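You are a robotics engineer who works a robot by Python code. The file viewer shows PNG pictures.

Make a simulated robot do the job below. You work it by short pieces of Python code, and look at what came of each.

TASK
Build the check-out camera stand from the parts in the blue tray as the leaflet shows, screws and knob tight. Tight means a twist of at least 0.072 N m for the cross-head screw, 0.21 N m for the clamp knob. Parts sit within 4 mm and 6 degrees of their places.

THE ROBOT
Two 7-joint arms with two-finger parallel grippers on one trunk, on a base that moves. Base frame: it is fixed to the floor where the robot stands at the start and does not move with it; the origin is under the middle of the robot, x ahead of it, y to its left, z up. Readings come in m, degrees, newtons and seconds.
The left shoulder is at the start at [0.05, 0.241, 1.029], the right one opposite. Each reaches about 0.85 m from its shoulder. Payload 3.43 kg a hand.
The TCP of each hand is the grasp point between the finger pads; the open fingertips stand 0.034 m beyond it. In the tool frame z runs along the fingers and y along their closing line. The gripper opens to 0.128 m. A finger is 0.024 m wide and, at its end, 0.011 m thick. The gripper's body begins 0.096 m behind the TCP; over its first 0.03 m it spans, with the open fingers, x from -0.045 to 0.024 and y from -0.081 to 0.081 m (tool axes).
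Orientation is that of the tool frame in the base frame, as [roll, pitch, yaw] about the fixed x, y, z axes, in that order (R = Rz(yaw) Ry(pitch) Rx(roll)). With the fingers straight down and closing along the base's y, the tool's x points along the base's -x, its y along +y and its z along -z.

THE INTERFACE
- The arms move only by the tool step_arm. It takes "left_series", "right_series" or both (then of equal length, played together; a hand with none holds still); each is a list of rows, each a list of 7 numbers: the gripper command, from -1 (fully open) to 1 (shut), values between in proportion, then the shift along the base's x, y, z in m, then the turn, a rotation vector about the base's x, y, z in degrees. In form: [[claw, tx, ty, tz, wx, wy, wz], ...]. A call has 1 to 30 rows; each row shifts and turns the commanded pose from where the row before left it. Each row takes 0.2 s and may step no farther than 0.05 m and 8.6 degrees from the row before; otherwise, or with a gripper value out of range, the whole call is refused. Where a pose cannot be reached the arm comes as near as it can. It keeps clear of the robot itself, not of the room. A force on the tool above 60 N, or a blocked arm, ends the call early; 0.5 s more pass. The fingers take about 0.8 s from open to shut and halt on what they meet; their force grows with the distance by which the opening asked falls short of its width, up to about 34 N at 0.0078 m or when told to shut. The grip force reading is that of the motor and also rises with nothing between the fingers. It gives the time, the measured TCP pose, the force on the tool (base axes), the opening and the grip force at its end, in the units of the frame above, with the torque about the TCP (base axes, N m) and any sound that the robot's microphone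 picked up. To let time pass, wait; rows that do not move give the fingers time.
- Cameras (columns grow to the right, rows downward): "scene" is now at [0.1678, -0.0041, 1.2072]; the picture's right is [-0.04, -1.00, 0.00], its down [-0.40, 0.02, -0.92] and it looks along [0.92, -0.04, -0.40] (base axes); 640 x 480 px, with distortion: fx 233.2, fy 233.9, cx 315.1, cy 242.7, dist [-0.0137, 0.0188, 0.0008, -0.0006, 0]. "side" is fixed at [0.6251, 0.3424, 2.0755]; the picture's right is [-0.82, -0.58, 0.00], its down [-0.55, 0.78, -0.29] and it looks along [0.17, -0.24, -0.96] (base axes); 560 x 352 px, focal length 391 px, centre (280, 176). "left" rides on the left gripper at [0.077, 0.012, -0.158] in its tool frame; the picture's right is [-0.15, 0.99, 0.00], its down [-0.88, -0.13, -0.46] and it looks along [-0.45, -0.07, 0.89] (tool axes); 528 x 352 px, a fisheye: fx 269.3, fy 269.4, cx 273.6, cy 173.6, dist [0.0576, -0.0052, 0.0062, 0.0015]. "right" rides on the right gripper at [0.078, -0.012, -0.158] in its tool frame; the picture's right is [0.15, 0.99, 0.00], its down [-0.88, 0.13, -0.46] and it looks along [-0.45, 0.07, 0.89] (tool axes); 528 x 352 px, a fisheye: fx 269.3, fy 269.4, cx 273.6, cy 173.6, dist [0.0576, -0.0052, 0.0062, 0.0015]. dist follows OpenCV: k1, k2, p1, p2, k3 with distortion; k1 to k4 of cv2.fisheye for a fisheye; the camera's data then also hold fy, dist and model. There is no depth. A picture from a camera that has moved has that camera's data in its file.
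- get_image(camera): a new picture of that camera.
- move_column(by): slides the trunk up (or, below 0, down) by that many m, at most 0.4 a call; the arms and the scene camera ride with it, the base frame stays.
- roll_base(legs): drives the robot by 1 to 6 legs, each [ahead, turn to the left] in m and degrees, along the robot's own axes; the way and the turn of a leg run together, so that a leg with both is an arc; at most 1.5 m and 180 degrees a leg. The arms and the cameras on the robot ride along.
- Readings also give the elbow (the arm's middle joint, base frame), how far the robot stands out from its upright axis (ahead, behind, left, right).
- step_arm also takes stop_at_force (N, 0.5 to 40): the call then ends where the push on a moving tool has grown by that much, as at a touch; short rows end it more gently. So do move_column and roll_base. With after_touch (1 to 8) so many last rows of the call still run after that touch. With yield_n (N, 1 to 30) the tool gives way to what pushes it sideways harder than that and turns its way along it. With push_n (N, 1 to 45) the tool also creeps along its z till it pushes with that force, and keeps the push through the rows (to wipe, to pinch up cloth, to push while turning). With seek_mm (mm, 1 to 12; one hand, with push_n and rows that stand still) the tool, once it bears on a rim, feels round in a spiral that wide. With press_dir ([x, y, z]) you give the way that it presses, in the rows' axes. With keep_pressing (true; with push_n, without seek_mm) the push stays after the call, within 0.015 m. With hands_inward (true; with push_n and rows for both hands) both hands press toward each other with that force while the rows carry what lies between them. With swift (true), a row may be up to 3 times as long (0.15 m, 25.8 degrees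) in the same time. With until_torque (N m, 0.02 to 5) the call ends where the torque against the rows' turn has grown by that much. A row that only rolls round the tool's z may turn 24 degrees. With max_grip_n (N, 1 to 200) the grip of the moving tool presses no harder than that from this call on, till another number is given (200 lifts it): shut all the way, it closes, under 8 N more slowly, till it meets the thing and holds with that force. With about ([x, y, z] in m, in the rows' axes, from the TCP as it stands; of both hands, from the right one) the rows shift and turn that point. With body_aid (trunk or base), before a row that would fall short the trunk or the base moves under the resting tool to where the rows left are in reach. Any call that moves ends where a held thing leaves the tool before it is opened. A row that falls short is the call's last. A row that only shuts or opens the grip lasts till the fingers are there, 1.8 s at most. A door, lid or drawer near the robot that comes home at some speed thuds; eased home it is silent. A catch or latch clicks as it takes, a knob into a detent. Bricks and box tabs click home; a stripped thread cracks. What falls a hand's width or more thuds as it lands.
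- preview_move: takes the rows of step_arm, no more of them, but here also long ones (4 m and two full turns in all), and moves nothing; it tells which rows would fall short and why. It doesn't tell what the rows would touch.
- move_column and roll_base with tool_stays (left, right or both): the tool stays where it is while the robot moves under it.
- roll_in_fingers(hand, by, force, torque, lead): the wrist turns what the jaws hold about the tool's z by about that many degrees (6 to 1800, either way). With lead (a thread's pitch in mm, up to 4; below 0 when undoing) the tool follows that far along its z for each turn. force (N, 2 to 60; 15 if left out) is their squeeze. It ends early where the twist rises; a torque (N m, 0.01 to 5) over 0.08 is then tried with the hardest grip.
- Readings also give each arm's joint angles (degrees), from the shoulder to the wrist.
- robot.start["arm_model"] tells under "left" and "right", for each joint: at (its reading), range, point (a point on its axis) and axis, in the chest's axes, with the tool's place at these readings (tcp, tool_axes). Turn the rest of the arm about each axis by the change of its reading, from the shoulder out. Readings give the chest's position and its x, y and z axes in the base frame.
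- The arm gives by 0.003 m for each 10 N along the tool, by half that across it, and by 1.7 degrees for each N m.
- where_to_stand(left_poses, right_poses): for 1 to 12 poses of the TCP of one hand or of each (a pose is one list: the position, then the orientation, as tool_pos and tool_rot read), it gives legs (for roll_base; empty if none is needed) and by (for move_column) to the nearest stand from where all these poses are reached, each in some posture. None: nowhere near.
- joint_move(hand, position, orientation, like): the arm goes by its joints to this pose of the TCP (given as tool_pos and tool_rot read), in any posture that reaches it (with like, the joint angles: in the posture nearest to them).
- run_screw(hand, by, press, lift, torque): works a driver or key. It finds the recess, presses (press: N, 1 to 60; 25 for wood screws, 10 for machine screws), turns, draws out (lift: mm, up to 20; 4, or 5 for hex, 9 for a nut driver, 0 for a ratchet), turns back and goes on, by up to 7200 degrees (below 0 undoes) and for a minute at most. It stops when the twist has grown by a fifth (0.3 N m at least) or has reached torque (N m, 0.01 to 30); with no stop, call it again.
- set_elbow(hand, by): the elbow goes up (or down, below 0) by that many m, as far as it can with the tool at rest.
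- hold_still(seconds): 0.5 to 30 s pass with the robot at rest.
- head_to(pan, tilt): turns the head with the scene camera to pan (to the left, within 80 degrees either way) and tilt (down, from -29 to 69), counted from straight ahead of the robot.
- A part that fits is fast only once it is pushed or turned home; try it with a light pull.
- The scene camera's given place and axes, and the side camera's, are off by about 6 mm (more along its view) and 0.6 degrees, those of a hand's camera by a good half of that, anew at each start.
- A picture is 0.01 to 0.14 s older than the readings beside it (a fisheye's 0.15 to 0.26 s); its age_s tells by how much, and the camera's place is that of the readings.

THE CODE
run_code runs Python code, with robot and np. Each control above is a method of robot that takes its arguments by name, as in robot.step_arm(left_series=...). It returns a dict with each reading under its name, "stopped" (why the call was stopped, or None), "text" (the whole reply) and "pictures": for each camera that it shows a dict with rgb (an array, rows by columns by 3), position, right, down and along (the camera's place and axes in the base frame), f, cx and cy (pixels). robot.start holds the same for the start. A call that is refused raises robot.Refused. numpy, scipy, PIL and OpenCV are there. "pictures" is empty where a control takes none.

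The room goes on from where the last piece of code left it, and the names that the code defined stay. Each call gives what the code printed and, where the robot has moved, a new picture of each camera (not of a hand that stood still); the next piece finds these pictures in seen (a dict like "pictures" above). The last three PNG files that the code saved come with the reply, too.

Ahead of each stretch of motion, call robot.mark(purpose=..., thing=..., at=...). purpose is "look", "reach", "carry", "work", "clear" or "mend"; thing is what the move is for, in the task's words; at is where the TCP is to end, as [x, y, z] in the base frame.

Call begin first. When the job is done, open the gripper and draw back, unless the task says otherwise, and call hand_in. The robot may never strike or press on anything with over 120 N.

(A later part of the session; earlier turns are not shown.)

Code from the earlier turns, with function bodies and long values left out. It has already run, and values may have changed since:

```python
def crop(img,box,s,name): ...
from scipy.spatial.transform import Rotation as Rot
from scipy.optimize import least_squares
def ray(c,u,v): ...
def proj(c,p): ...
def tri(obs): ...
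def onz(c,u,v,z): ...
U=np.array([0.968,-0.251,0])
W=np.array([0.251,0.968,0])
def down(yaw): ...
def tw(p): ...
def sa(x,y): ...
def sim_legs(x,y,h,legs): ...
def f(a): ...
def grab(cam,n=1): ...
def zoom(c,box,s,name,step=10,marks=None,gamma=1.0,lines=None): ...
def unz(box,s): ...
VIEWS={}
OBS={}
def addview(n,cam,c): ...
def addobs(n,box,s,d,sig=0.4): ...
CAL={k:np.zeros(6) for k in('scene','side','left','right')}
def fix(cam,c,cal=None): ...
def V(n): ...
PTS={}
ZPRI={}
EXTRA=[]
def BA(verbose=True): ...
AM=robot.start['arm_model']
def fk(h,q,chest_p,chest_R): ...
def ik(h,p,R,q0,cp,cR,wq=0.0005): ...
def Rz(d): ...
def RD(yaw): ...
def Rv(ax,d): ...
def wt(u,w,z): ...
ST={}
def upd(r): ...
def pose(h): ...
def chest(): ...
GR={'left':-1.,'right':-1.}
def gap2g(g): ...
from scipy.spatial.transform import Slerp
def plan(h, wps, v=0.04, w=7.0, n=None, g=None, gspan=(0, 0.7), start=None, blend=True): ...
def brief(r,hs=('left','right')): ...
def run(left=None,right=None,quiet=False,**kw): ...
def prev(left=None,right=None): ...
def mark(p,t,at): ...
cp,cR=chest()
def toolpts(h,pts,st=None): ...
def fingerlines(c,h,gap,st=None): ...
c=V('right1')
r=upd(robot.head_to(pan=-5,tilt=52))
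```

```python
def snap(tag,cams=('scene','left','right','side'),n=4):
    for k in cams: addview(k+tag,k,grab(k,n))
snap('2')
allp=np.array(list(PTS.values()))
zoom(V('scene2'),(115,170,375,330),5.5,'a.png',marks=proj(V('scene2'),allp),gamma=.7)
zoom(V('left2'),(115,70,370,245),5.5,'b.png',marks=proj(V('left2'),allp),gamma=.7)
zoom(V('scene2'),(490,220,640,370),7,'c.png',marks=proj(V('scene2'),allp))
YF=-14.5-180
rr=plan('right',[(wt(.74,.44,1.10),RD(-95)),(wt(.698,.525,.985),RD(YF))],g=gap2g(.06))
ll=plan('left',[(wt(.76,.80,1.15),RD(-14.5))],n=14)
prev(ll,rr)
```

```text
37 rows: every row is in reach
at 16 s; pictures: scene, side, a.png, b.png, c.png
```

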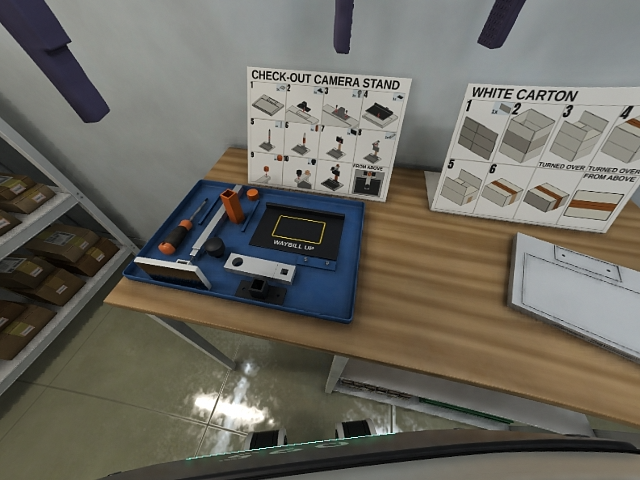

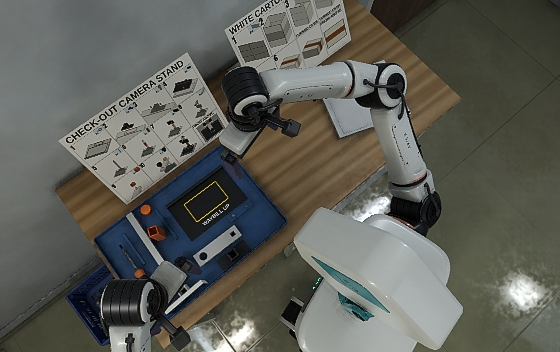

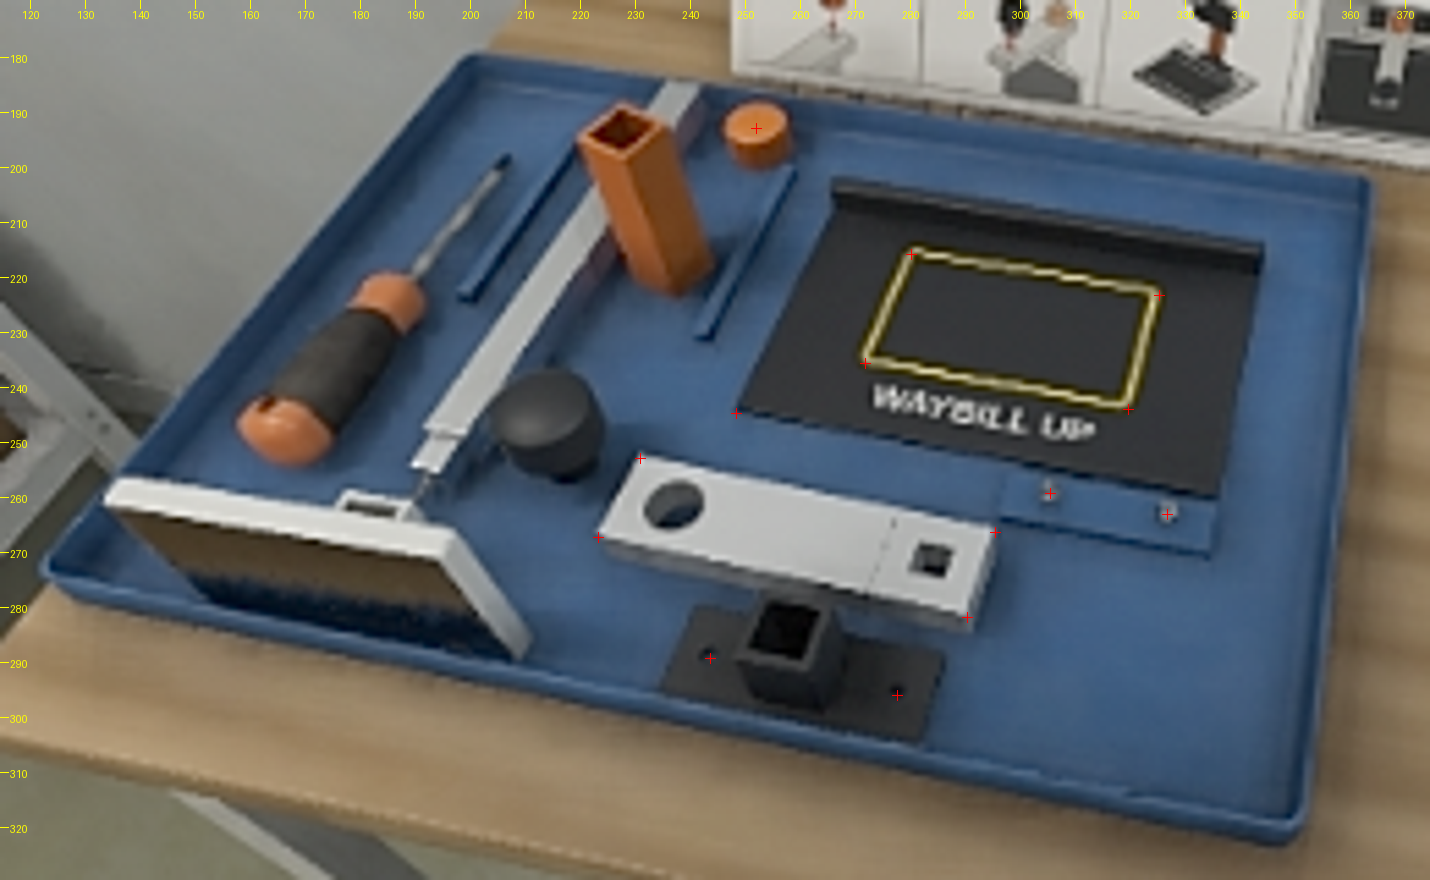

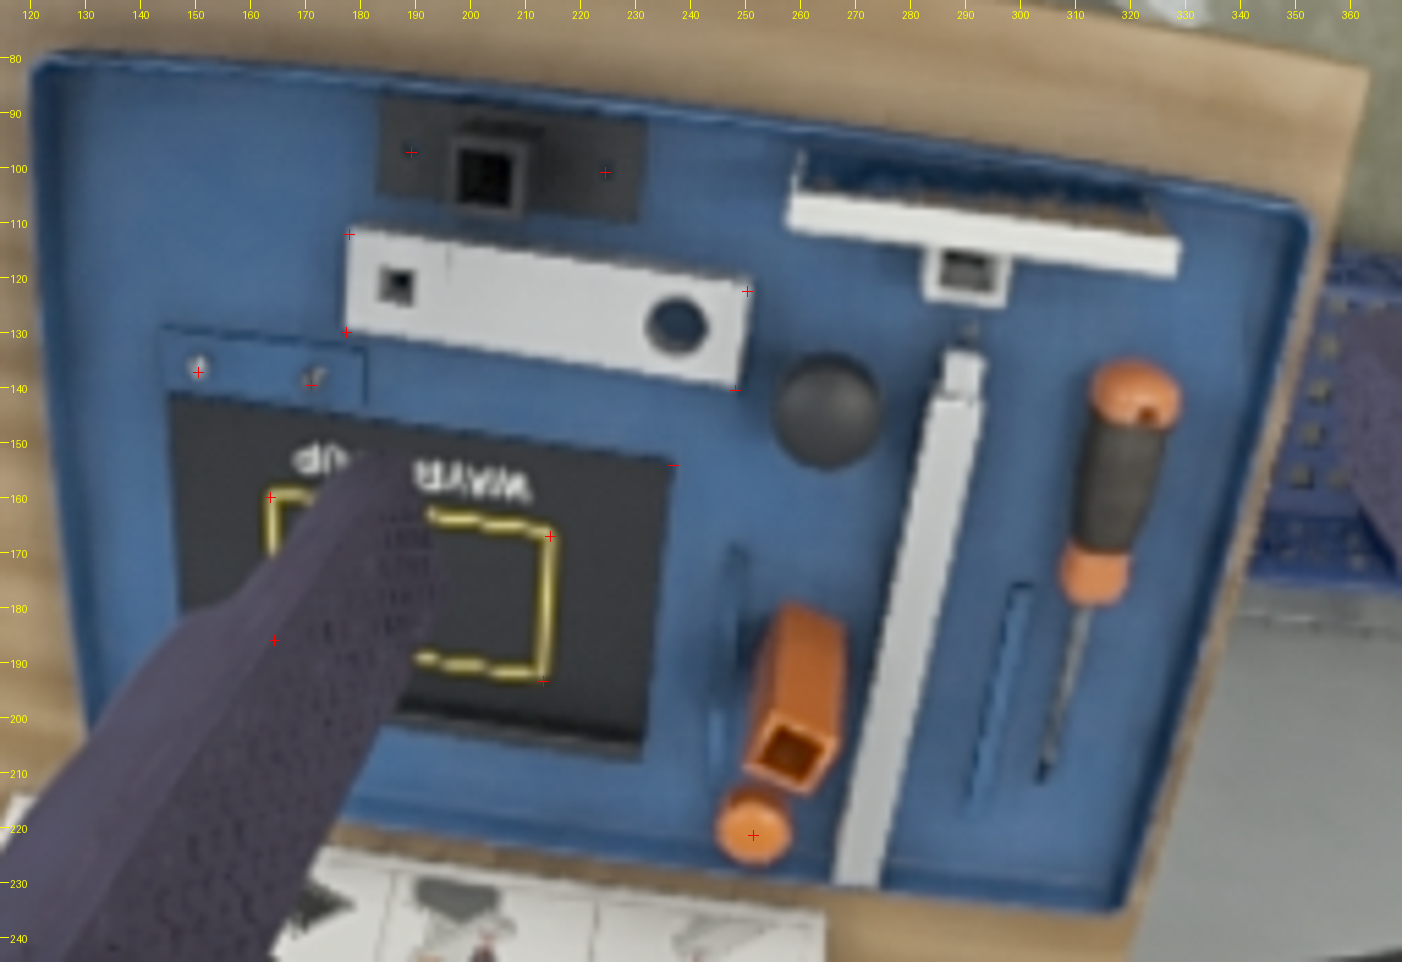

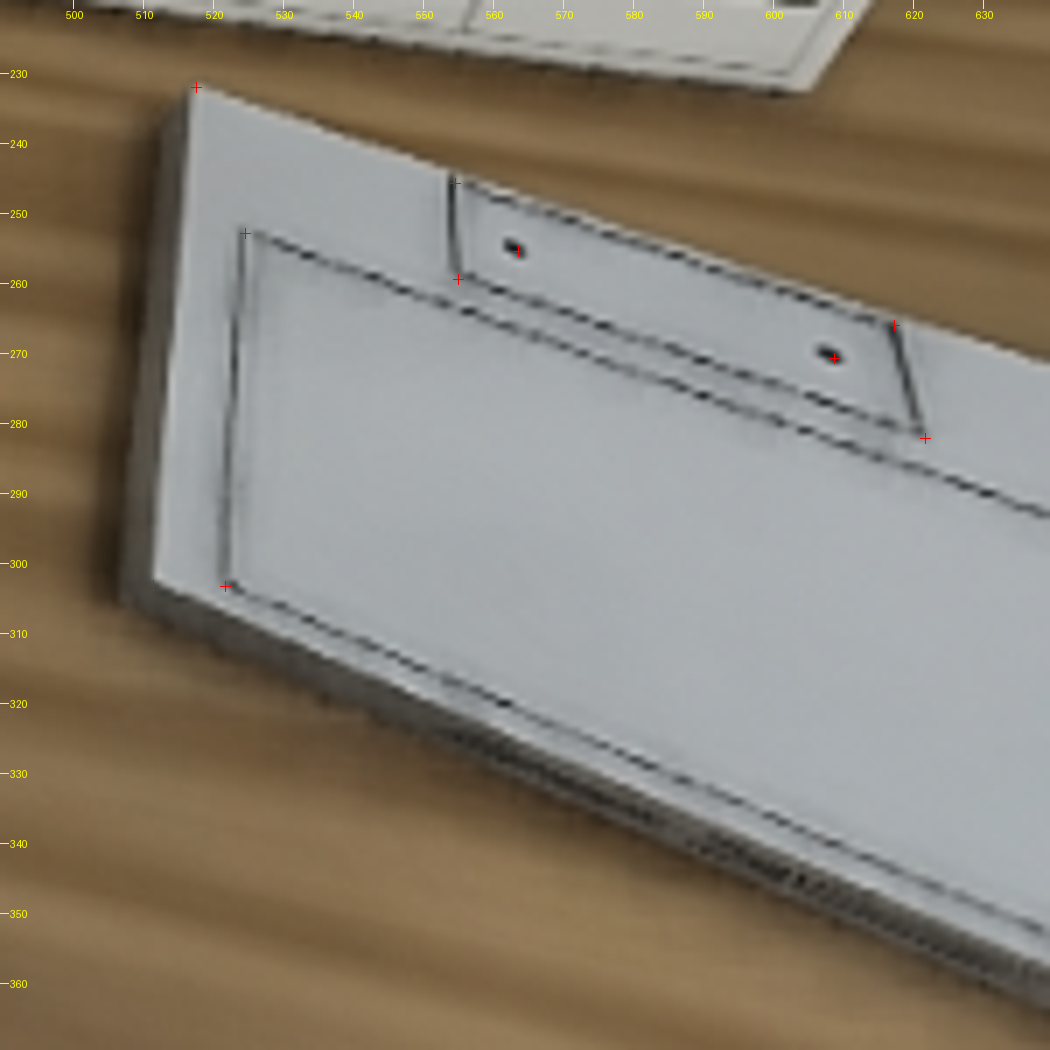

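```python
addobs('scene2',(115,170),5.5,dict(aFL=(640,454),aFR=(997,528),aNR=(968,615),aNL=(597,533),yFL=(911,249),yFR=(1159,290),yNR=(1130,406),yNL=(864,359),sL=(1049,490),sR=(1167,511),fhL=(708,653),fhR=(897,691),mNL=(735,409),knob=(756,123),sock=(786,629),aRound=(674,504),aSq=(931,560),slv=(620,128),dtip=(508,156)))
addobs('left2',(115,70),5.5,dict(aNR=(349,226),aNL=(752,281),aFL=(740,390),aFR=(344,329),yNR=(270,493),yNL=(553,531),yFL=(545,677),sR=(198,367),sL=(315,377),mNL=(673,460),knob=(753,833),sock=(485,179),aRound=(677,326),aSq=(397,286),slv=(790,751),dtip=(1041,783)))
addobs('scene2',(490,220),7,dict(pBL=(192,84),pFL=(153,579),hL=(514,248),hR=(828,353),moFL=(225,584),moBL=(242,230)))
addobs('left1',(150,45),5,dict(sock=(449,213),aRound=(728,353),aSq=(361,390),slv=(998,854)))
addobs('right1',(300,30),6,dict(sock=(974,384),aRound=(1037,592),aSq=(774,501),slv=(1118,1096)))
addobs('scene1',(0,285),4.5,dict(sock=(668,663),aRound=(565,512),aSq=(916,510),dtip=(492,131)))
VOFF={}
def fixv(n,cal=None,vo=None):
    cam,c=VIEWS[n];x=(cal or CAL)[cam]+(vo if vo is not None else VOFF.get(n,np.zeros(6)))
    return fix(cam,c,{cam:x})
V=fixv
from scipy.sparse import lil_matrix
def BA(verbose=True):
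    cnt={}
    for (_,k) in OBS: cnt[k]=cnt.get(k,0)+1
    names=sorted(k for k in cnt if cnt[k]>=2)
    x0=[tri([(V(n),*OBS[(n,kk)][:2]) for (n,kk) in OBS if kk==k])[0] for k in names]
    cams=list(CAL);idx={k:i for i,k in enumerate(names)};byv={}
    for (n,k),o in OBS.items():
        if k in idx: byv.setdefault(n,[]).append((idx[k],o,k))
    vs=list(byv);nv=len(vs);o0=24+6*nv
    def res(x,det=False):
        cal={c:x[6*i:6*i+6] for i,c in enumerate(cams)};X=x[o0:].reshape(-1,3);r=[];dd={}
        for j,n in enumerate(vs):
            l=byv[n];vo=x[24+6*j:30+6*j];c=fixv(n,cal,vo);o=np.array([a[1] for a in l]);e=np.atleast_2d(proj(c,X[[a[0] for a in l]]))-o[:,:2]
            r.append((e/o[:,2:]).ravel());dd[n]=[(a[2],ee) for a,ee in zip(l,e)]
            r.append(vo/(np.array([.0006]*3+[.001]*3)*(.05 if VIEWS[n][0]=='side' else 1)))
        for c in cams:
            s=1 if c in('scene','side') else .55
            r.append(cal[c]/(s*np.array([.004,.004,.007,.007,.007,.007])))
        for k,(z,sg) in ZPRI.items():
            if k in idx: r.append([(X[idx[k],2]-z)/sg])
        for fn in EXTRA: r.append(np.ravel(fn(cal,{k:X[i] for k,i in idx.items()})))
        return dd if det else np.concatenate(r)
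    s=least_squares(res,np.concatenate([np.concatenate([CAL[c] for c in cams]),np.concatenate([VOFF.get(n,np.zeros(6)) for n in vs]),np.ravel(x0)]),loss='soft_l1',f_scale=2,x_scale=0.001,max_nfev=25)
    for i,c in enumerate(cams): CAL[c]=s.x[6*i:6*i+6]
    for j,n in enumerate(vs): VOFF[n]=s.x[24+6*j:30+6*j]
    for k,i in idx.items(): PTS[k]=s.x[o0+3*i:o0+3+3*i]
    if verbose:
        for c in cams: print(c,CAL[c][:3]*1000,np.degrees(CAL[c][3:]))
        for n,l in res(s.x,True).items(): print(n,'rms %.2f'%np.sqrt(np.mean([e@e for _,e in l])),(VOFF[n][:3]*1000).round(1),[(k,e.round(1)) for k,e in l if np.hypot(*e)>1])
BA()
for k in('sock','fhL','fhR','sL','sR','aRound','aSq','slv','dtip','knob','hL','hR'): print(k,PTS[k],tw(PTS[k]))
s=PTS['sock'].copy()
mark('reach','foot (column socket) in the tray',[s[0],s[1],.90])
rr=plan('right',[(wt(.74,.44,1.12),RD(-95)),(np.array([s[0],s[1],.975]),RD(YF))],g=gap2g(.06),w=8.3,n=30)
print(np.linalg.norm(np.array(rr)[:,4:],axis=1).max())
ll=plan('left',[(wt(.76,.80,1.13),RD(-14.5))],n=14,g=gap2g(.07))
if np.linalg.norm(np.array(rr)[:,4:],axis=1).max()>8.55: rr=plan('right',[(wt(.74,.44,1.12),RD(-95)),(np.array([s[0],s[1],.975]),RD(YF))],g=gap2g(.06),w=8.3)
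r=run(ll,rr)
```

```text
scene [ 2.5827 -5.0088  4.0126] [-0.0244  0.2203 -0.1091]
side [-0.2196 -0.5087  0.1994] [-0.1669 -0.0809 -0.0796]
left [-0.3269 -1.0424  2.7087] [-0.0877  0.0377  0.0459]
right [-0.064   0.3568  1.5187] [-0.0248 -0.0106  0.1006]
scene1 rms 0.29 [ 0.2 -0.3  0. ] []
right1 rms 0.31 [-0.  0.  0.] []
side0 rms 0.32 [-0. -0.  0.] []
scene0 rms 0.20 [ 0. -0. -0.] []
left1 rms 0.27 [ 0.1 -0.5 -0.1] []
scene2 rms 0.24 [-0.2  0.2  0.1] []
left2 rms 0.48 [-0.2  0.4  0.2] [('aNL', array([-0.6,  1. ]))]
sock [0.8087 0.3324 0.8948] [0.6994 0.5248 0.8948]
fhL [0.8185 0.369  0.8607] [0.6997 0.5626 0.8607]
fhR [0.799  0.2958 0.8603] [0.6992 0.4869 0.8603]
sL [0.8832 0.2349 0.8668] [0.7959 0.4491 0.8668]
sR [0.8699 0.1867 0.8672] [0.7953 0.3991 0.8672]
aRound [0.8796 0.3876 0.8737] [0.7541 0.596  0.8737]
aSq [0.8486 0.2824 0.8727] [0.7505 0.4864 0.8727]
slv [1.0284 0.4129 0.9448] [0.8919 0.6578 0.9448]
dtip [1.1139 0.5106 0.8611] [0.9501 0.7739 0.8611]
knob [1.1159 0.3798 0.8742] [0.9848 0.6478 0.8742]
hL [ 0.8589 -0.3615  0.8688] [ 0.9222 -0.1343  0.8688]
hR [ 0.8159 -0.4243  0.8684] [ 0.8963 -0.2059  0.8684]
8.170834953157653
t 22.7
left: p [0.9367, 0.5833, 1.1276] tw [0.7603 0.7997 1.1276] rot [-179.8, 0.1, 165.6] F [0.3, 0.4, 0.4] T [-0.01, 0.0, 0.01] gap 0.0701 gf 0.0
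   q [124.1, 44.6, -111.3, 73.5, 111.9, -100.1, 10.4] elbow [0.6622, 0.6888, 1.3022]
right: p [0.8102, 0.333, 0.975] tw [0.7007 0.5257 0.975 ] rot [179.7, 0.1, -14.8] F [0.5, -0.2, -0.4] T [0.03, 0.03, 0.01] gap 0.06 gf 0.1
   q [126.6, -10.7, -123.2, 87.1, -44.8, 60.2, 90.0] elbow [0.7292, 0.0799, 1.3499]
left joints allow a turn about the tool's z of: [180.0, -170.0]
right joints allow a turn about the tool's z of: [30.0, -270.0]
stops so far: 1
at 23 s; pictures: scene, right, left, side
```

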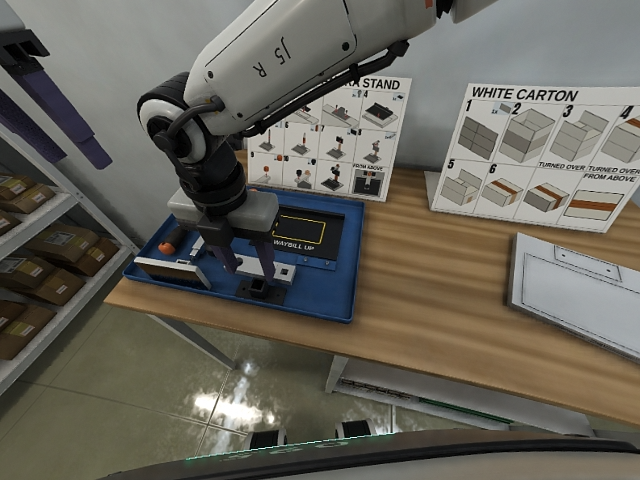

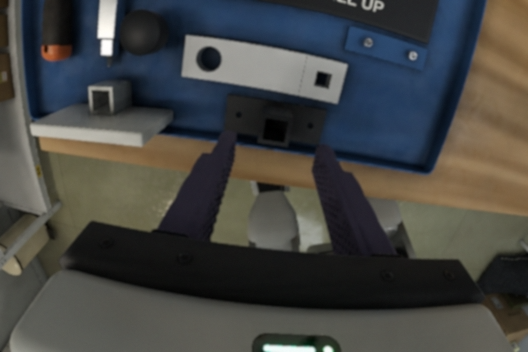

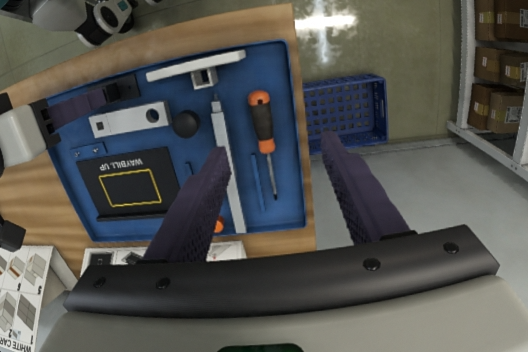

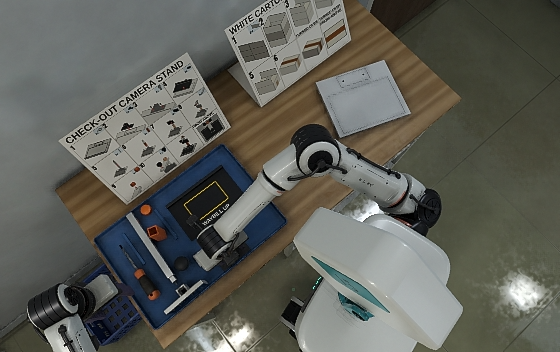

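```python
snap('3',('right','left','scene'))
allp=np.array(list(PTS.values()))
zoom(V('right3'),(170,15,440,165),5.5,'a.png',marks=proj(V('right3'),allp),gamma=.55)
zoom(V('right3'),(215,85,335,160),12,'b.png',gamma=.5,step=5)
zoom(V('left3'),(60,35,320,245),5.5,'c.png',marks=proj(V('left3'),allp),gamma=.7)
```

```text
at 23 s; pictures: a.png, b.png, c.png
```

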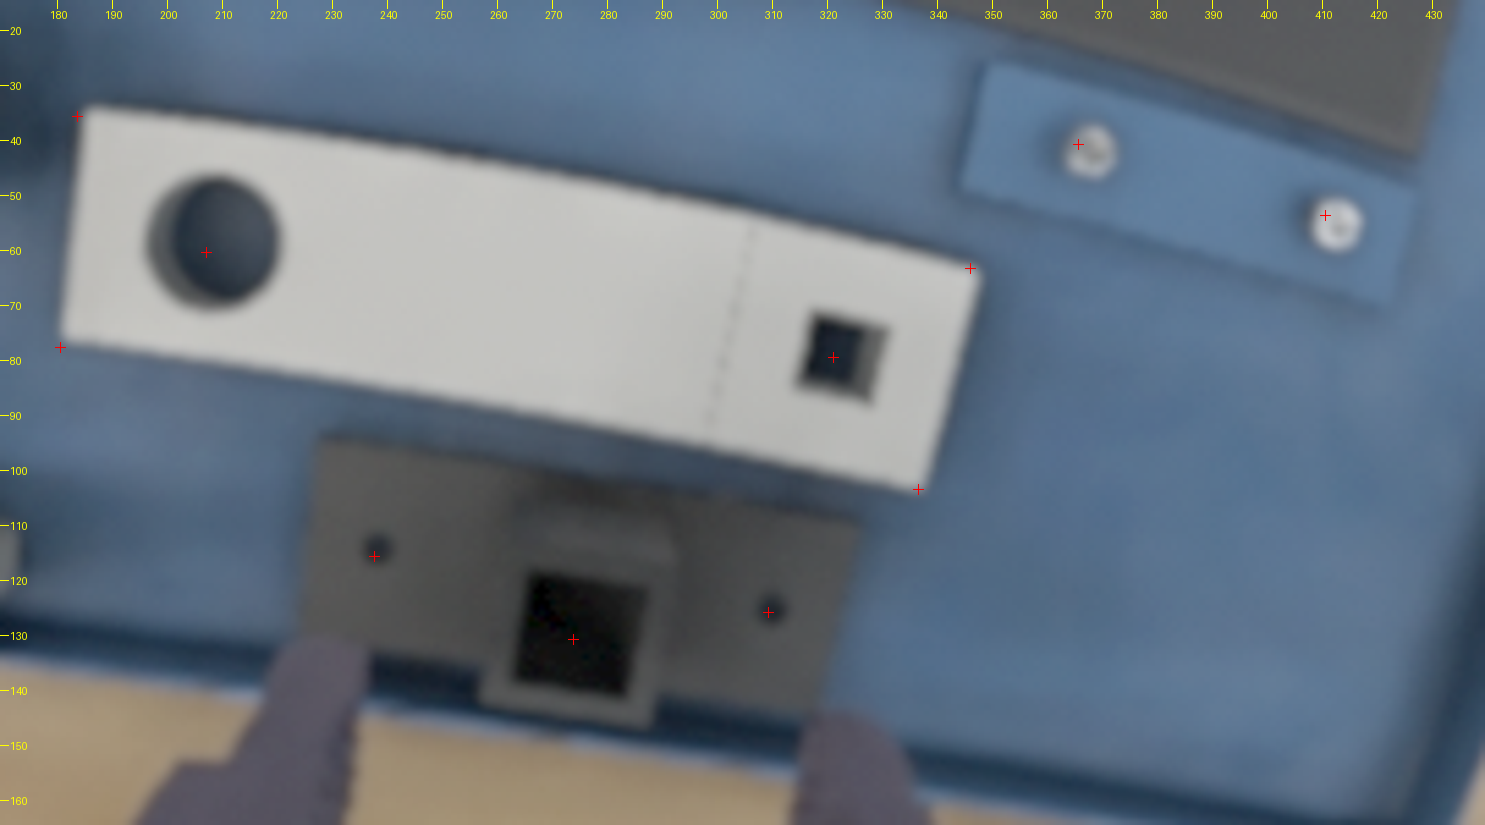

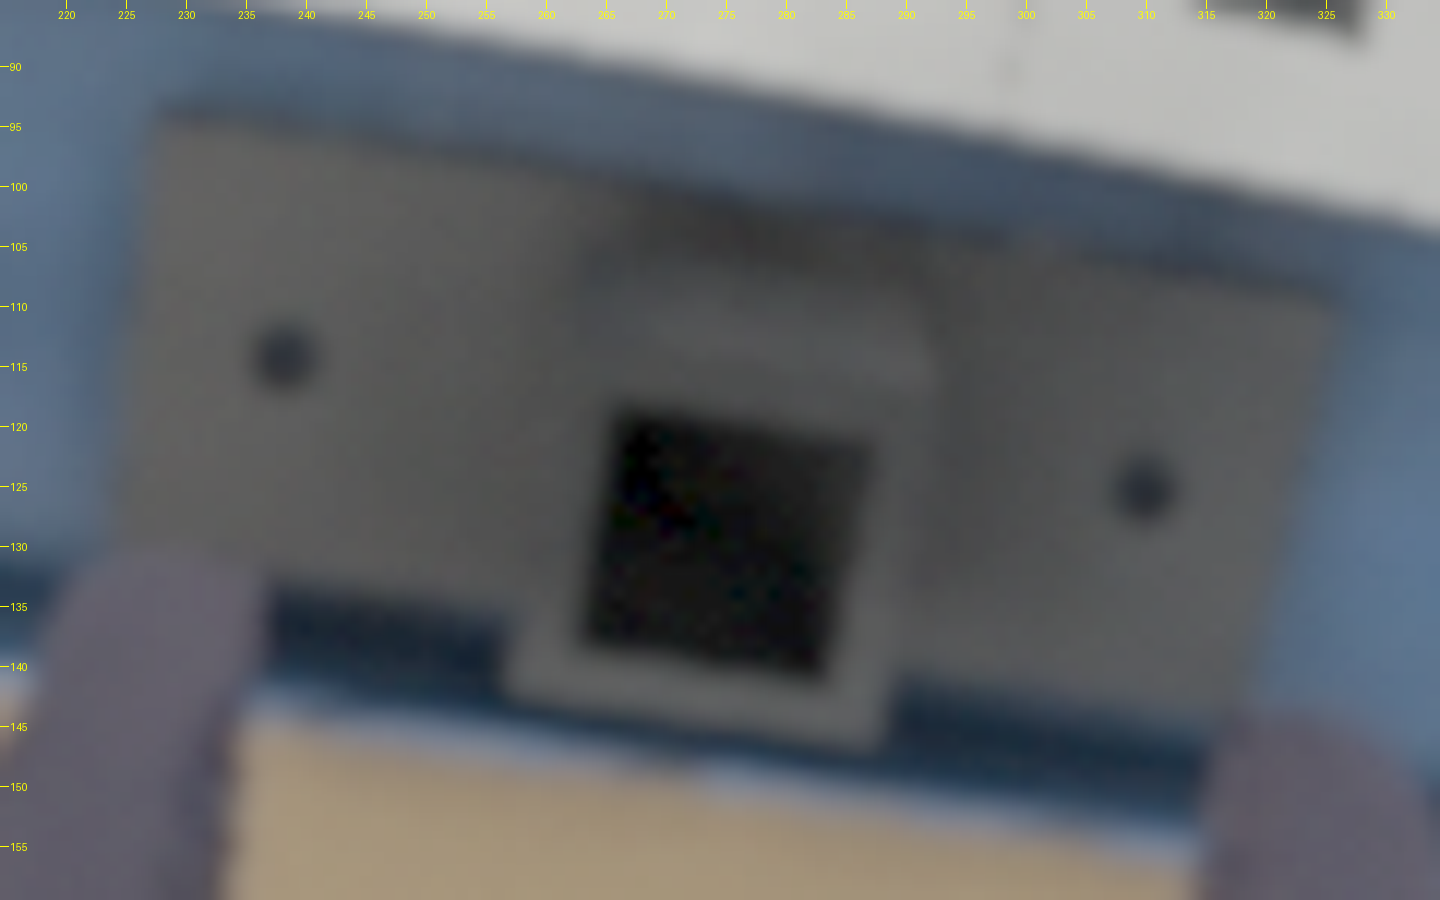

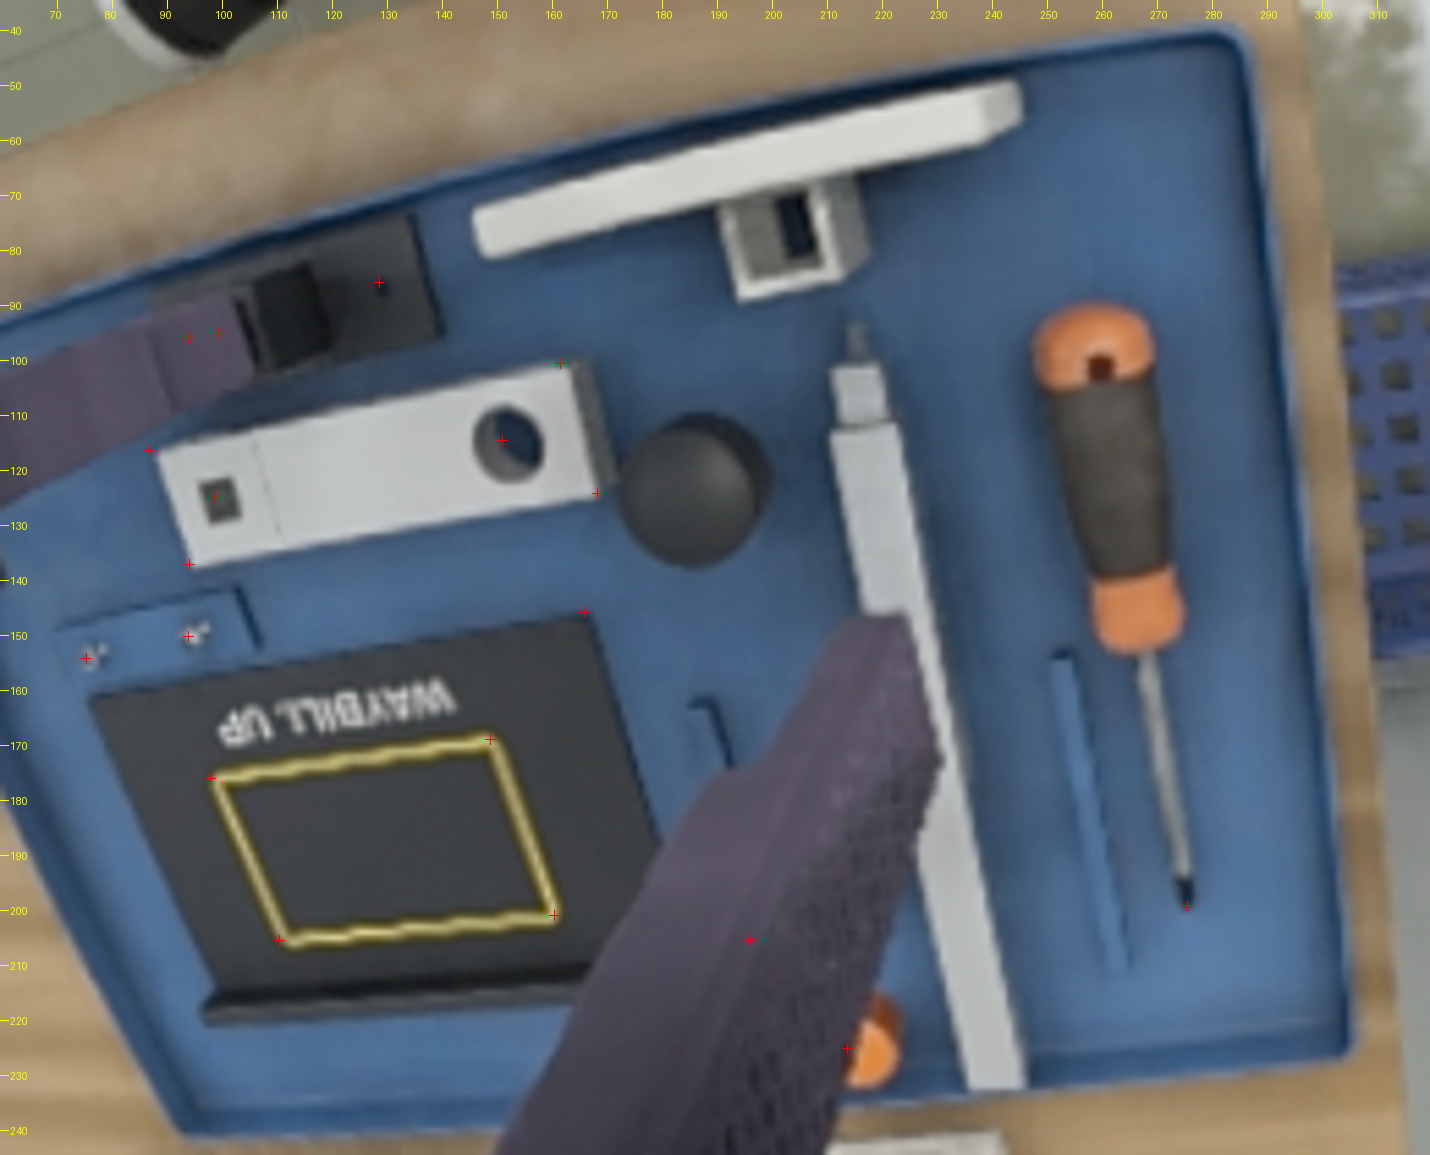

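```python
addobs('right3',(170,15),5.5,dict(aFL=(86,104),aFR=(984,270),aNR=(923,493),aNL=(59,340),aRound=(214,242),aSq=(842,358),sL=(1091,151),sR=(1337,224)),0.3)
addobs('right3',(215,85),12,dict(fhL=(283,357),fhR=(1145,491),sock=(727,545)),0.2)
addobs('left3',(60,35),5.5,dict(aNR=(155,452),aNL=(569,361),aFL=(601,495),aFR=(193,570),aRound=(509,444),aSq=(220,501),fhL=(383,289),mNL=(589,613),yNR=(213,779),yNL=(495,739),yFL=(558,916),yFR=(290,942),dtip=(1187,908),sL=(190,637),sR=(90,659)))
BA()
for k in('sock','fhL','fhR','sL','sR','aRound','aSq','slv','dtip','knob','hL','hR'): print(k,PTS[k],tw(PTS[k]))
c=V('right3');f=unz((215,85),12)
for uv in[(157,123),(1335,297),(1240,715),(110,545)]: print('flange',tw(onz(c,*f(*uv),PTS['fhL'][2])))
for uv in[(612,402),(878,440),(828,685),(578,646),(500,697),(880,752)]: print('top',tw(onz(c,*f(*uv),PTS['sock'][2])))
d=PTS['fhL']-PTS['fhR'];print(np.linalg.norm(d),np.degrees(np.arctan2(d[1],d[0]))-90)
d=PTS['hL']-PTS['hR'];print(np.linalg.norm(d),np.degrees(np.arctan2(d[1],d[0]))-90)
print(pose('right'))
```

```text
scene [ 3.3179 -4.509   4.5265] [ 0.0634  0.2074 -0.0618]
side [ 0.2606 -0.8425  1.4286] [-0.1519 -0.0961 -0.0841]
left [0.3235 0.066  1.9672] [-0.0519 -0.1699  0.1514]
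right [-0.648   0.3882  1.8926] [-0.0614  0.0687 -0.0157]
scene1 rms 0.41 [ 0.1 -0.3  0. ] [('aNR', array([-0.4,  0.9])), ('aNL', array([-1.1,  0.5]))]
right1 rms 0.39 [-0.   0.1 -0.1] [('aFL', array([-1. , -0.2]))]
side0 rms 0.37 [ 0. -0.  0.] []
scene0 rms 0.20 [ 0.   0.1 -0.1] []
left1 rms 0.35 [ 0.2 -0.5  0. ] []
scene2 rms 0.24 [-0.1  0.1  0.1] []
left2 rms 0.44 [0.1 0.5 0.3] [('aNL', array([-0.2,  1. ]))]
right3 rms 0.27 [-0.  -0.   0.1] []
left3 rms 0.36 [-0.3  0.  -0.3] []
sock [0.8092 0.3315 0.8948] [0.7001 0.524  0.8948]
fhL [0.8194 0.3684 0.8607] [0.7007 0.5623 0.8607]
fhR [0.7994 0.2952 0.8606] [0.6997 0.4864 0.8606]
sL [0.8823 0.2341 0.8687] [0.7953 0.4481 0.8687]
sR [0.8691 0.1861 0.8691] [0.7946 0.3982 0.8691]
aRound [0.8804 0.3868 0.8733] [0.7552 0.5954 0.8733]
aSq [0.8485 0.2816 0.8736] [0.7506 0.4856 0.8736]
slv [1.0284 0.4119 0.9457] [0.8921 0.6569 0.9457]
dtip [1.1134 0.5089 0.863 ] [0.95  0.772 0.863]
knob [1.1152 0.3786 0.8757] [0.9845 0.6464 0.8757]
hL [ 0.8594 -0.3619  0.8685] [ 0.9228 -0.1346  0.8685]
hR [ 0.8164 -0.4248  0.868 ] [ 0.897  -0.2063  0.868 ]
flange [0.7199 0.5752 0.8607]
flange [0.7196 0.4735 0.8607]
flange [0.6803 0.4737 0.8607]
flange [0.6817 0.5761 0.8607]
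top [0.7102 0.5342 0.8948]
top [0.7101 0.5138 0.8948]
top [0.6899 0.5144 0.8948]
top [0.6903 0.5342 0.8948]
top [0.6852 0.5397 0.8948]
top [0.685  0.5094 0.8948]
0.07594496585427453 -15.328140919159665
0.07618510334806057 -34.35985441726704
(array([0.8102, 0.333 , 0.975 ]), array([[ 0.9668, -0.2554, -0.003 ],
       [-0.2554, -0.9668, -0.0046],
       [-0.0017,  0.0052, -1.    ]]))
at 23 s; pictures: none, as the robot has not moved
```

```python
fc=(PTS['fhL']+PTS['fhR']+PTS['sock'])/3
YFOOT=-15.0
mark('reach','foot (column socket)',[fc[0],fc[1],.902])
rr=plan('right',[([fc[0],fc[1],.902],RD(YFOOT-180))],v=.02,g=gap2g(.046))
r=run(right=rr)
```

```text
t 24.5
right: p [0.8085, 0.3316, 0.9015] tw [0.6994 0.5239 0.9015] rot [180.0, -0.1, -14.6] F [0.2, -0.1, 0.4] T [0.01, -0.01, 0.01] gap 0.0499 gf 0.1
   q [114.8, -10.8, -123.7, 87.8, -58.8, 56.6, 97.6] elbow [0.7578, 0.0826, 1.2943]
right joints allow a turn about the tool's z of: [50.0, -270.0]
stops so far: 1
at 25 s; pictures: scene, right, side
```

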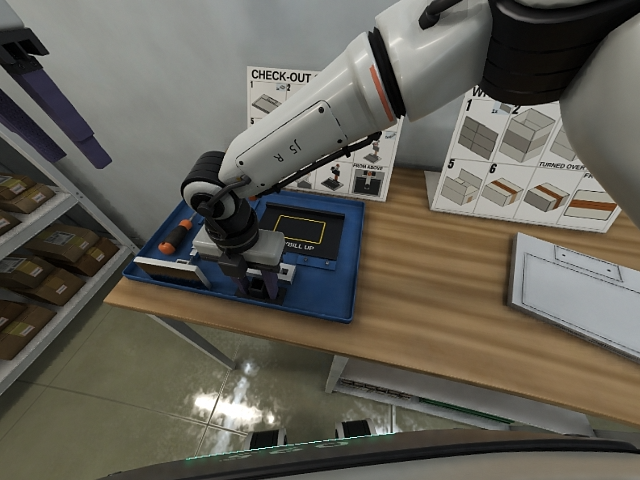

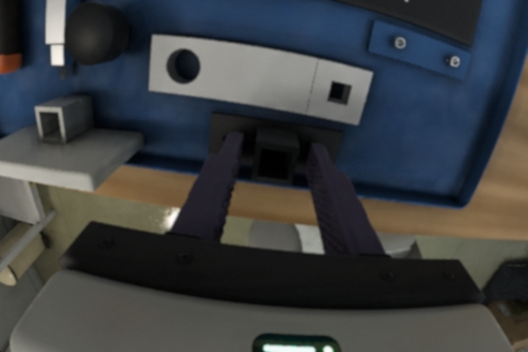

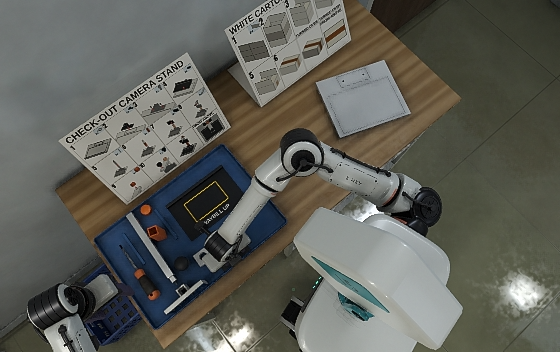

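```python
snap('4',('right',))
def grip(h,g,n=1,**kw):
    return run(**{h:[[g,0,0,0,0,0,0]]*n},**kw)
r=grip('right',1.0)
snap('5',('right',));PS5=pose('right')
allp=np.array(list(PTS.values()))
zoom(V('right4'),(140,15,480,200),4.4,'a.png',marks=proj(V('right4'),allp),gamma=.55)
zoom(V('right5'),(195,100,360,200),9,'b.png',gamma=.5,step=5,marks=proj(V('right5'),allp))
zoom(V('right4'),(380,25,475,80),14,'c.png',gamma=.8,step=5)
```

```text
t 25.1
right: p [0.8079, 0.3316, 0.9012] tw [0.6988 0.5238 0.9012] rot [-179.8, 0.0, -14.6] F [-0.7, -0.2, -0.1] T [-0.01, -0.02, -0.02] gap 0.0279 gf 33.9
   q [114.9, -10.5, -123.6, 88.1, -58.9, 56.3, 97.7] elbow [0.7612, 0.0798, 1.2961]
right joints allow a turn about the tool's z of: [50.0, -270.0]
stops so far: 1
at 25 s; pictures: scene, right, side, a.png, b.png, c.png
```

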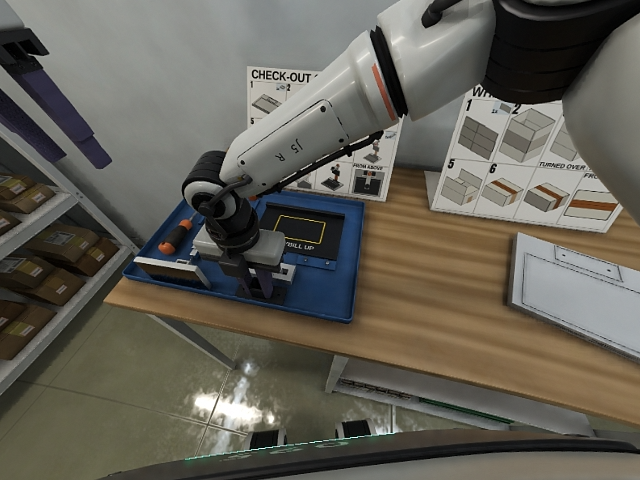

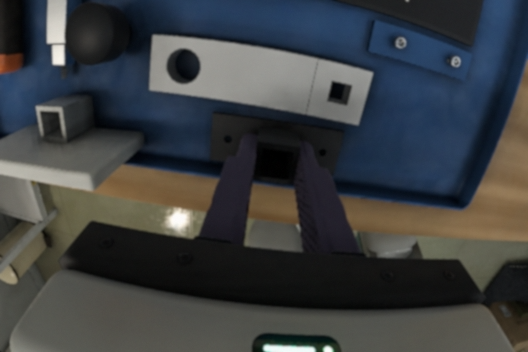

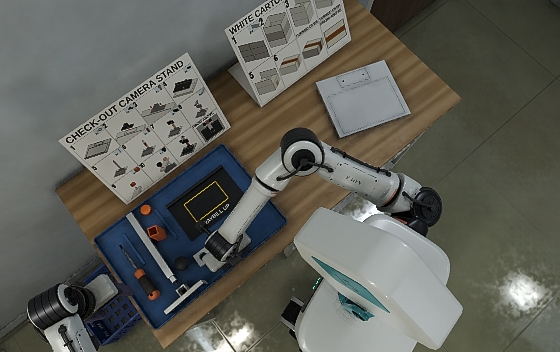

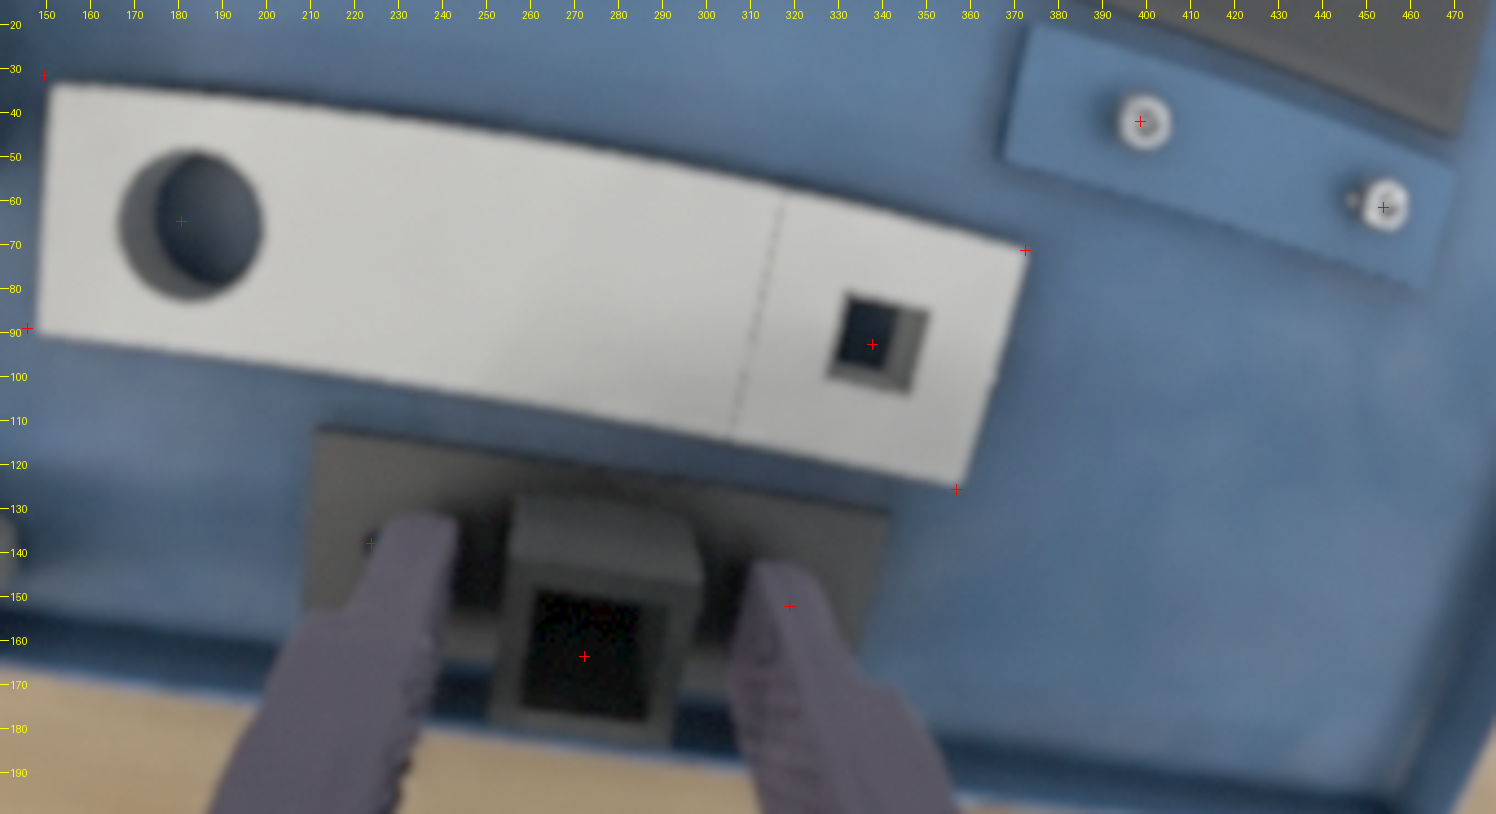

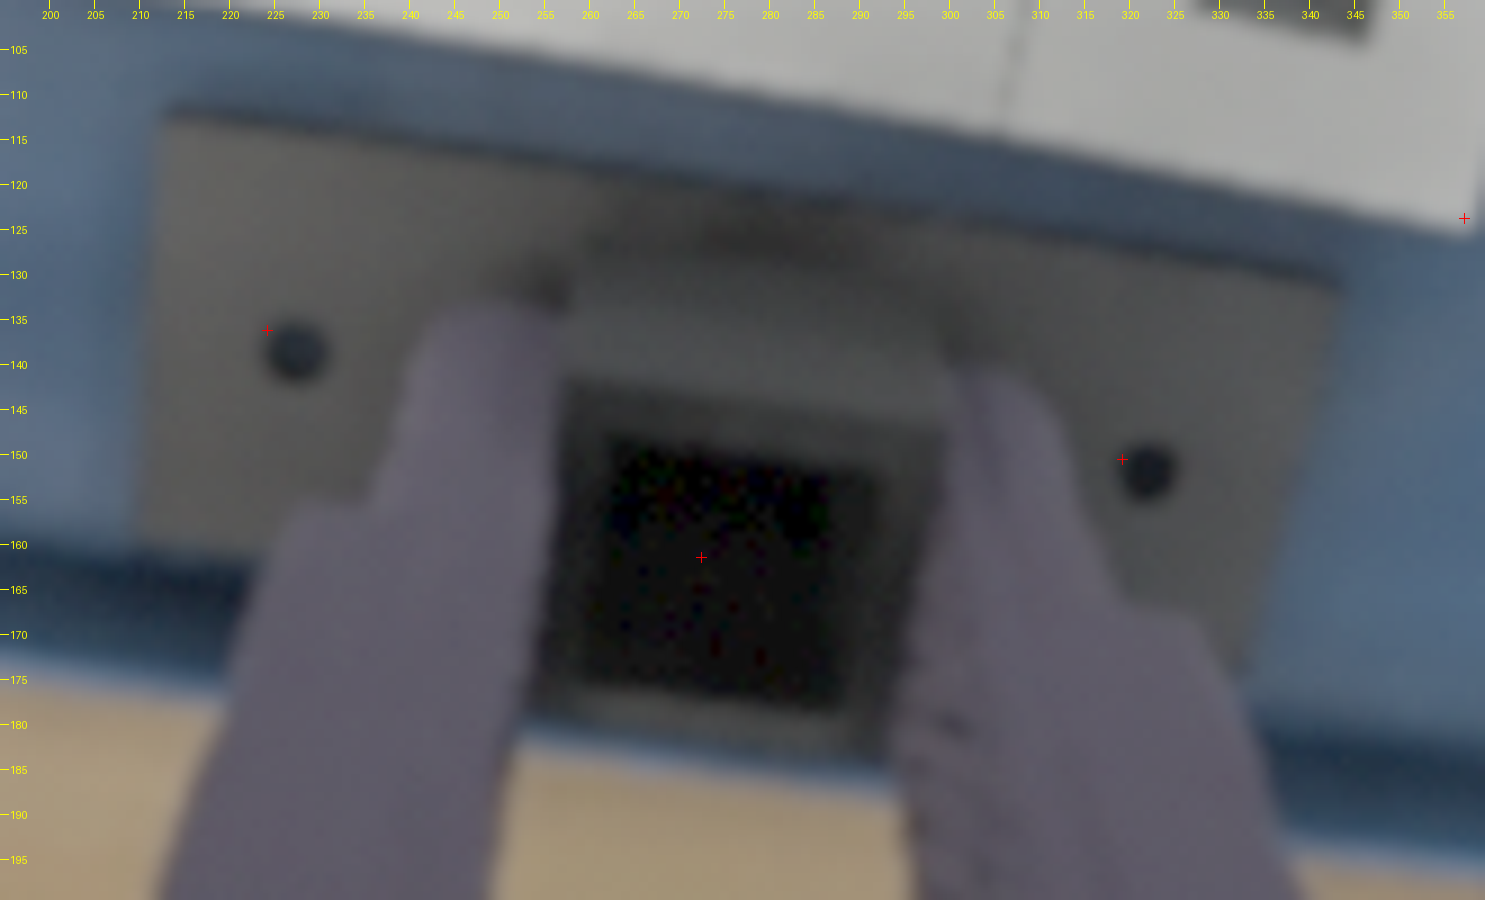

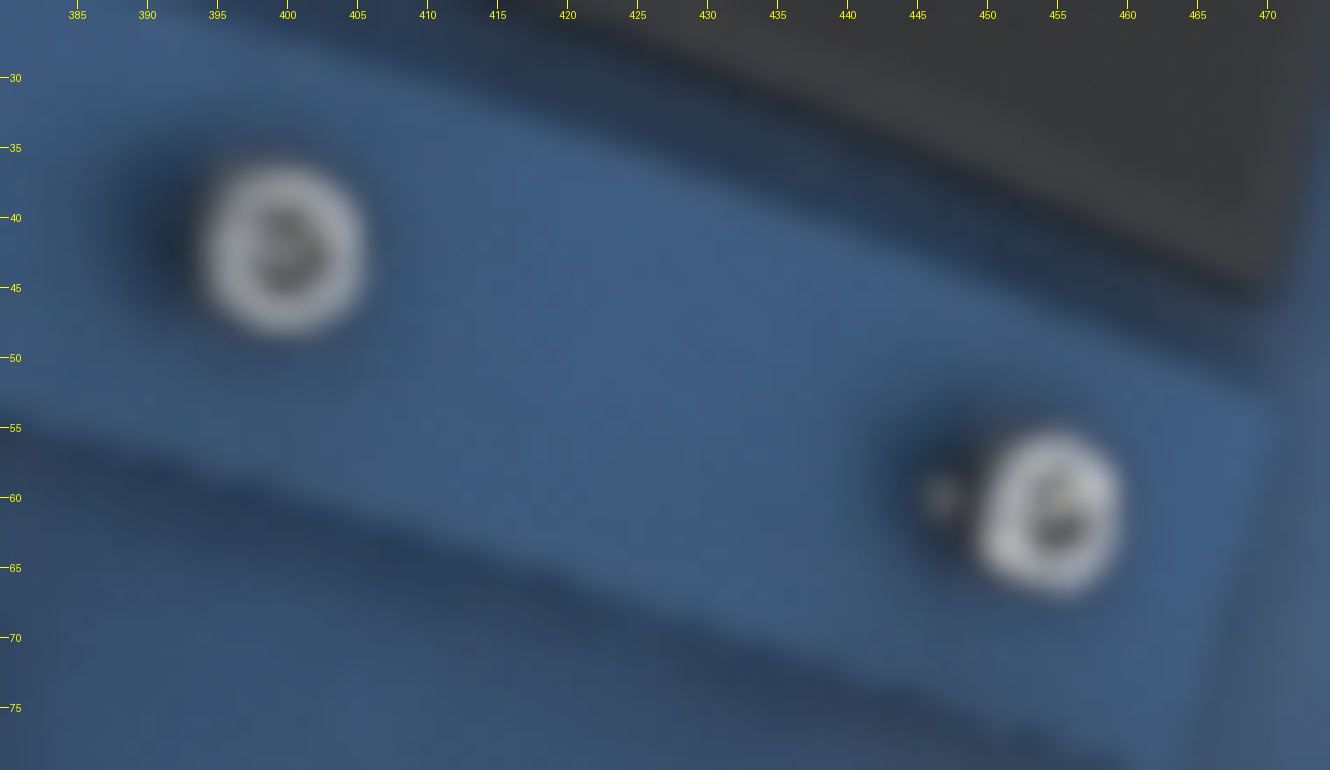

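```python
addobs('right4',(140,15),4.4,dict(aFL=(52,83),aFR=(1030,248),aNR=(963,487),aNL=(36,333),aRound=(191,225),aSq=(878,343)),0.3)
addobs('right4',(380,25),14,dict(sL=(286,250),sR=(1053,513)),0.2)
# camera in the tool frame (from one reading)
CT={}
for h in('left','right'):
    c=robot.start['pictures'][h];p=np.array(robot.start[h+'_tool_pos']);R=Rot.from_euler('xyz',robot.start[h+'_tool_rot'],degrees=True).as_matrix()
    print(h,R.T@(c['position']-p),R.T@c['right'],R.T@c['down'],R.T@c['along'])
def camtool(h):
    c=robot.start['pictures']['right' ];Rr_=RD(0);d=dict(c)
    s=1 if h=='right' else -1
    M=np.stack([Rr_.T@c[k] for k in('right','down','along')],1)
    return d
c=VIEWS['right5'][1];p,R=PS5
print(R.T@(c['position']-p),R.T@c['right'],R.T@c['down'],R.T@c['along'])
CMD={'right':(np.array([fc[0],fc[1],.902])+(np.array([s[0],s[1],.975])-np.array([0.8102,0.333,0.975])),RD(YFOOT-180+0.3)),'left':(wt(.76,.80,1.13),RD(-14.5))}
hc=(PTS['hL']+PTS['hR'])/2;YP=-34.3
mark('carry','foot (column socket) to the base plate',[hc[0],hc[1],.914])
p0,R0=CMD['right']
def move(h,wps,**kw):
    rows=plan(h,wps,start=CMD[h],**kw);return rows
def go(h,wps,kw=None,quiet=False,**pk):
    rows=move(h,wps,**pk);r=run(**{h:rows},quiet=quiet,**(kw or {}))
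    if r['stopped'] or 'now the measured' in r['text']: CMD[h]=pose(h)
    else:
        Rl=CMD[h][1]
        for _,b in wps: Rl=Rl if b is None else b
        CMD[h]=(np.array(wps[-1][0],float),Rl)
    return r
wps=[(p0+[0,0,.075],R0),([hc[0],hc[1],.988],RD(YP-180))]
prev(right=move('right',wps))
r=go('right',wps)
```

```text
left [ 0.0793  0.0115 -0.1568] [-0.1496  0.9887  0.0025] [-0.8807 -0.1321 -0.4549] [-0.4494 -0.0702  0.8906]
right [ 0.0798 -0.0124 -0.1581] [ 0.1461  0.9893 -0.0009] [-0.8804  0.1297 -0.456 ] [-0.451   0.0675  0.8899]
[ 0.0764 -0.0103 -0.1589] [ 0.1465  0.9892 -0.0014] [-0.8813  0.1298 -0.4544] [-0.4492  0.0677  0.8909]
27 rows: every row is in reach
t 29.0
right: p [0.8259, -0.0864, 0.9845] tw [0.8212 0.1237 0.9845] rot [-179.9, 0.0, -25.7] F [0.0, 0.6, -0.4] T [-0.01, 0.02, 0.0] gap 0.0 gf 26.2
   q [125.0, 70.0, -122.6, 116.5, -79.4, 85.4, 70.1] elbow [0.5958, -0.2851, 1.2417]
right joints allow a turn about the tool's z of: [100.0, -240.0]
stops so far: 1
stopped in row 18 (right hand): the held thing left the tool; the commanded pose is now the measured one
at 29 s; pictures: scene, right, side
```

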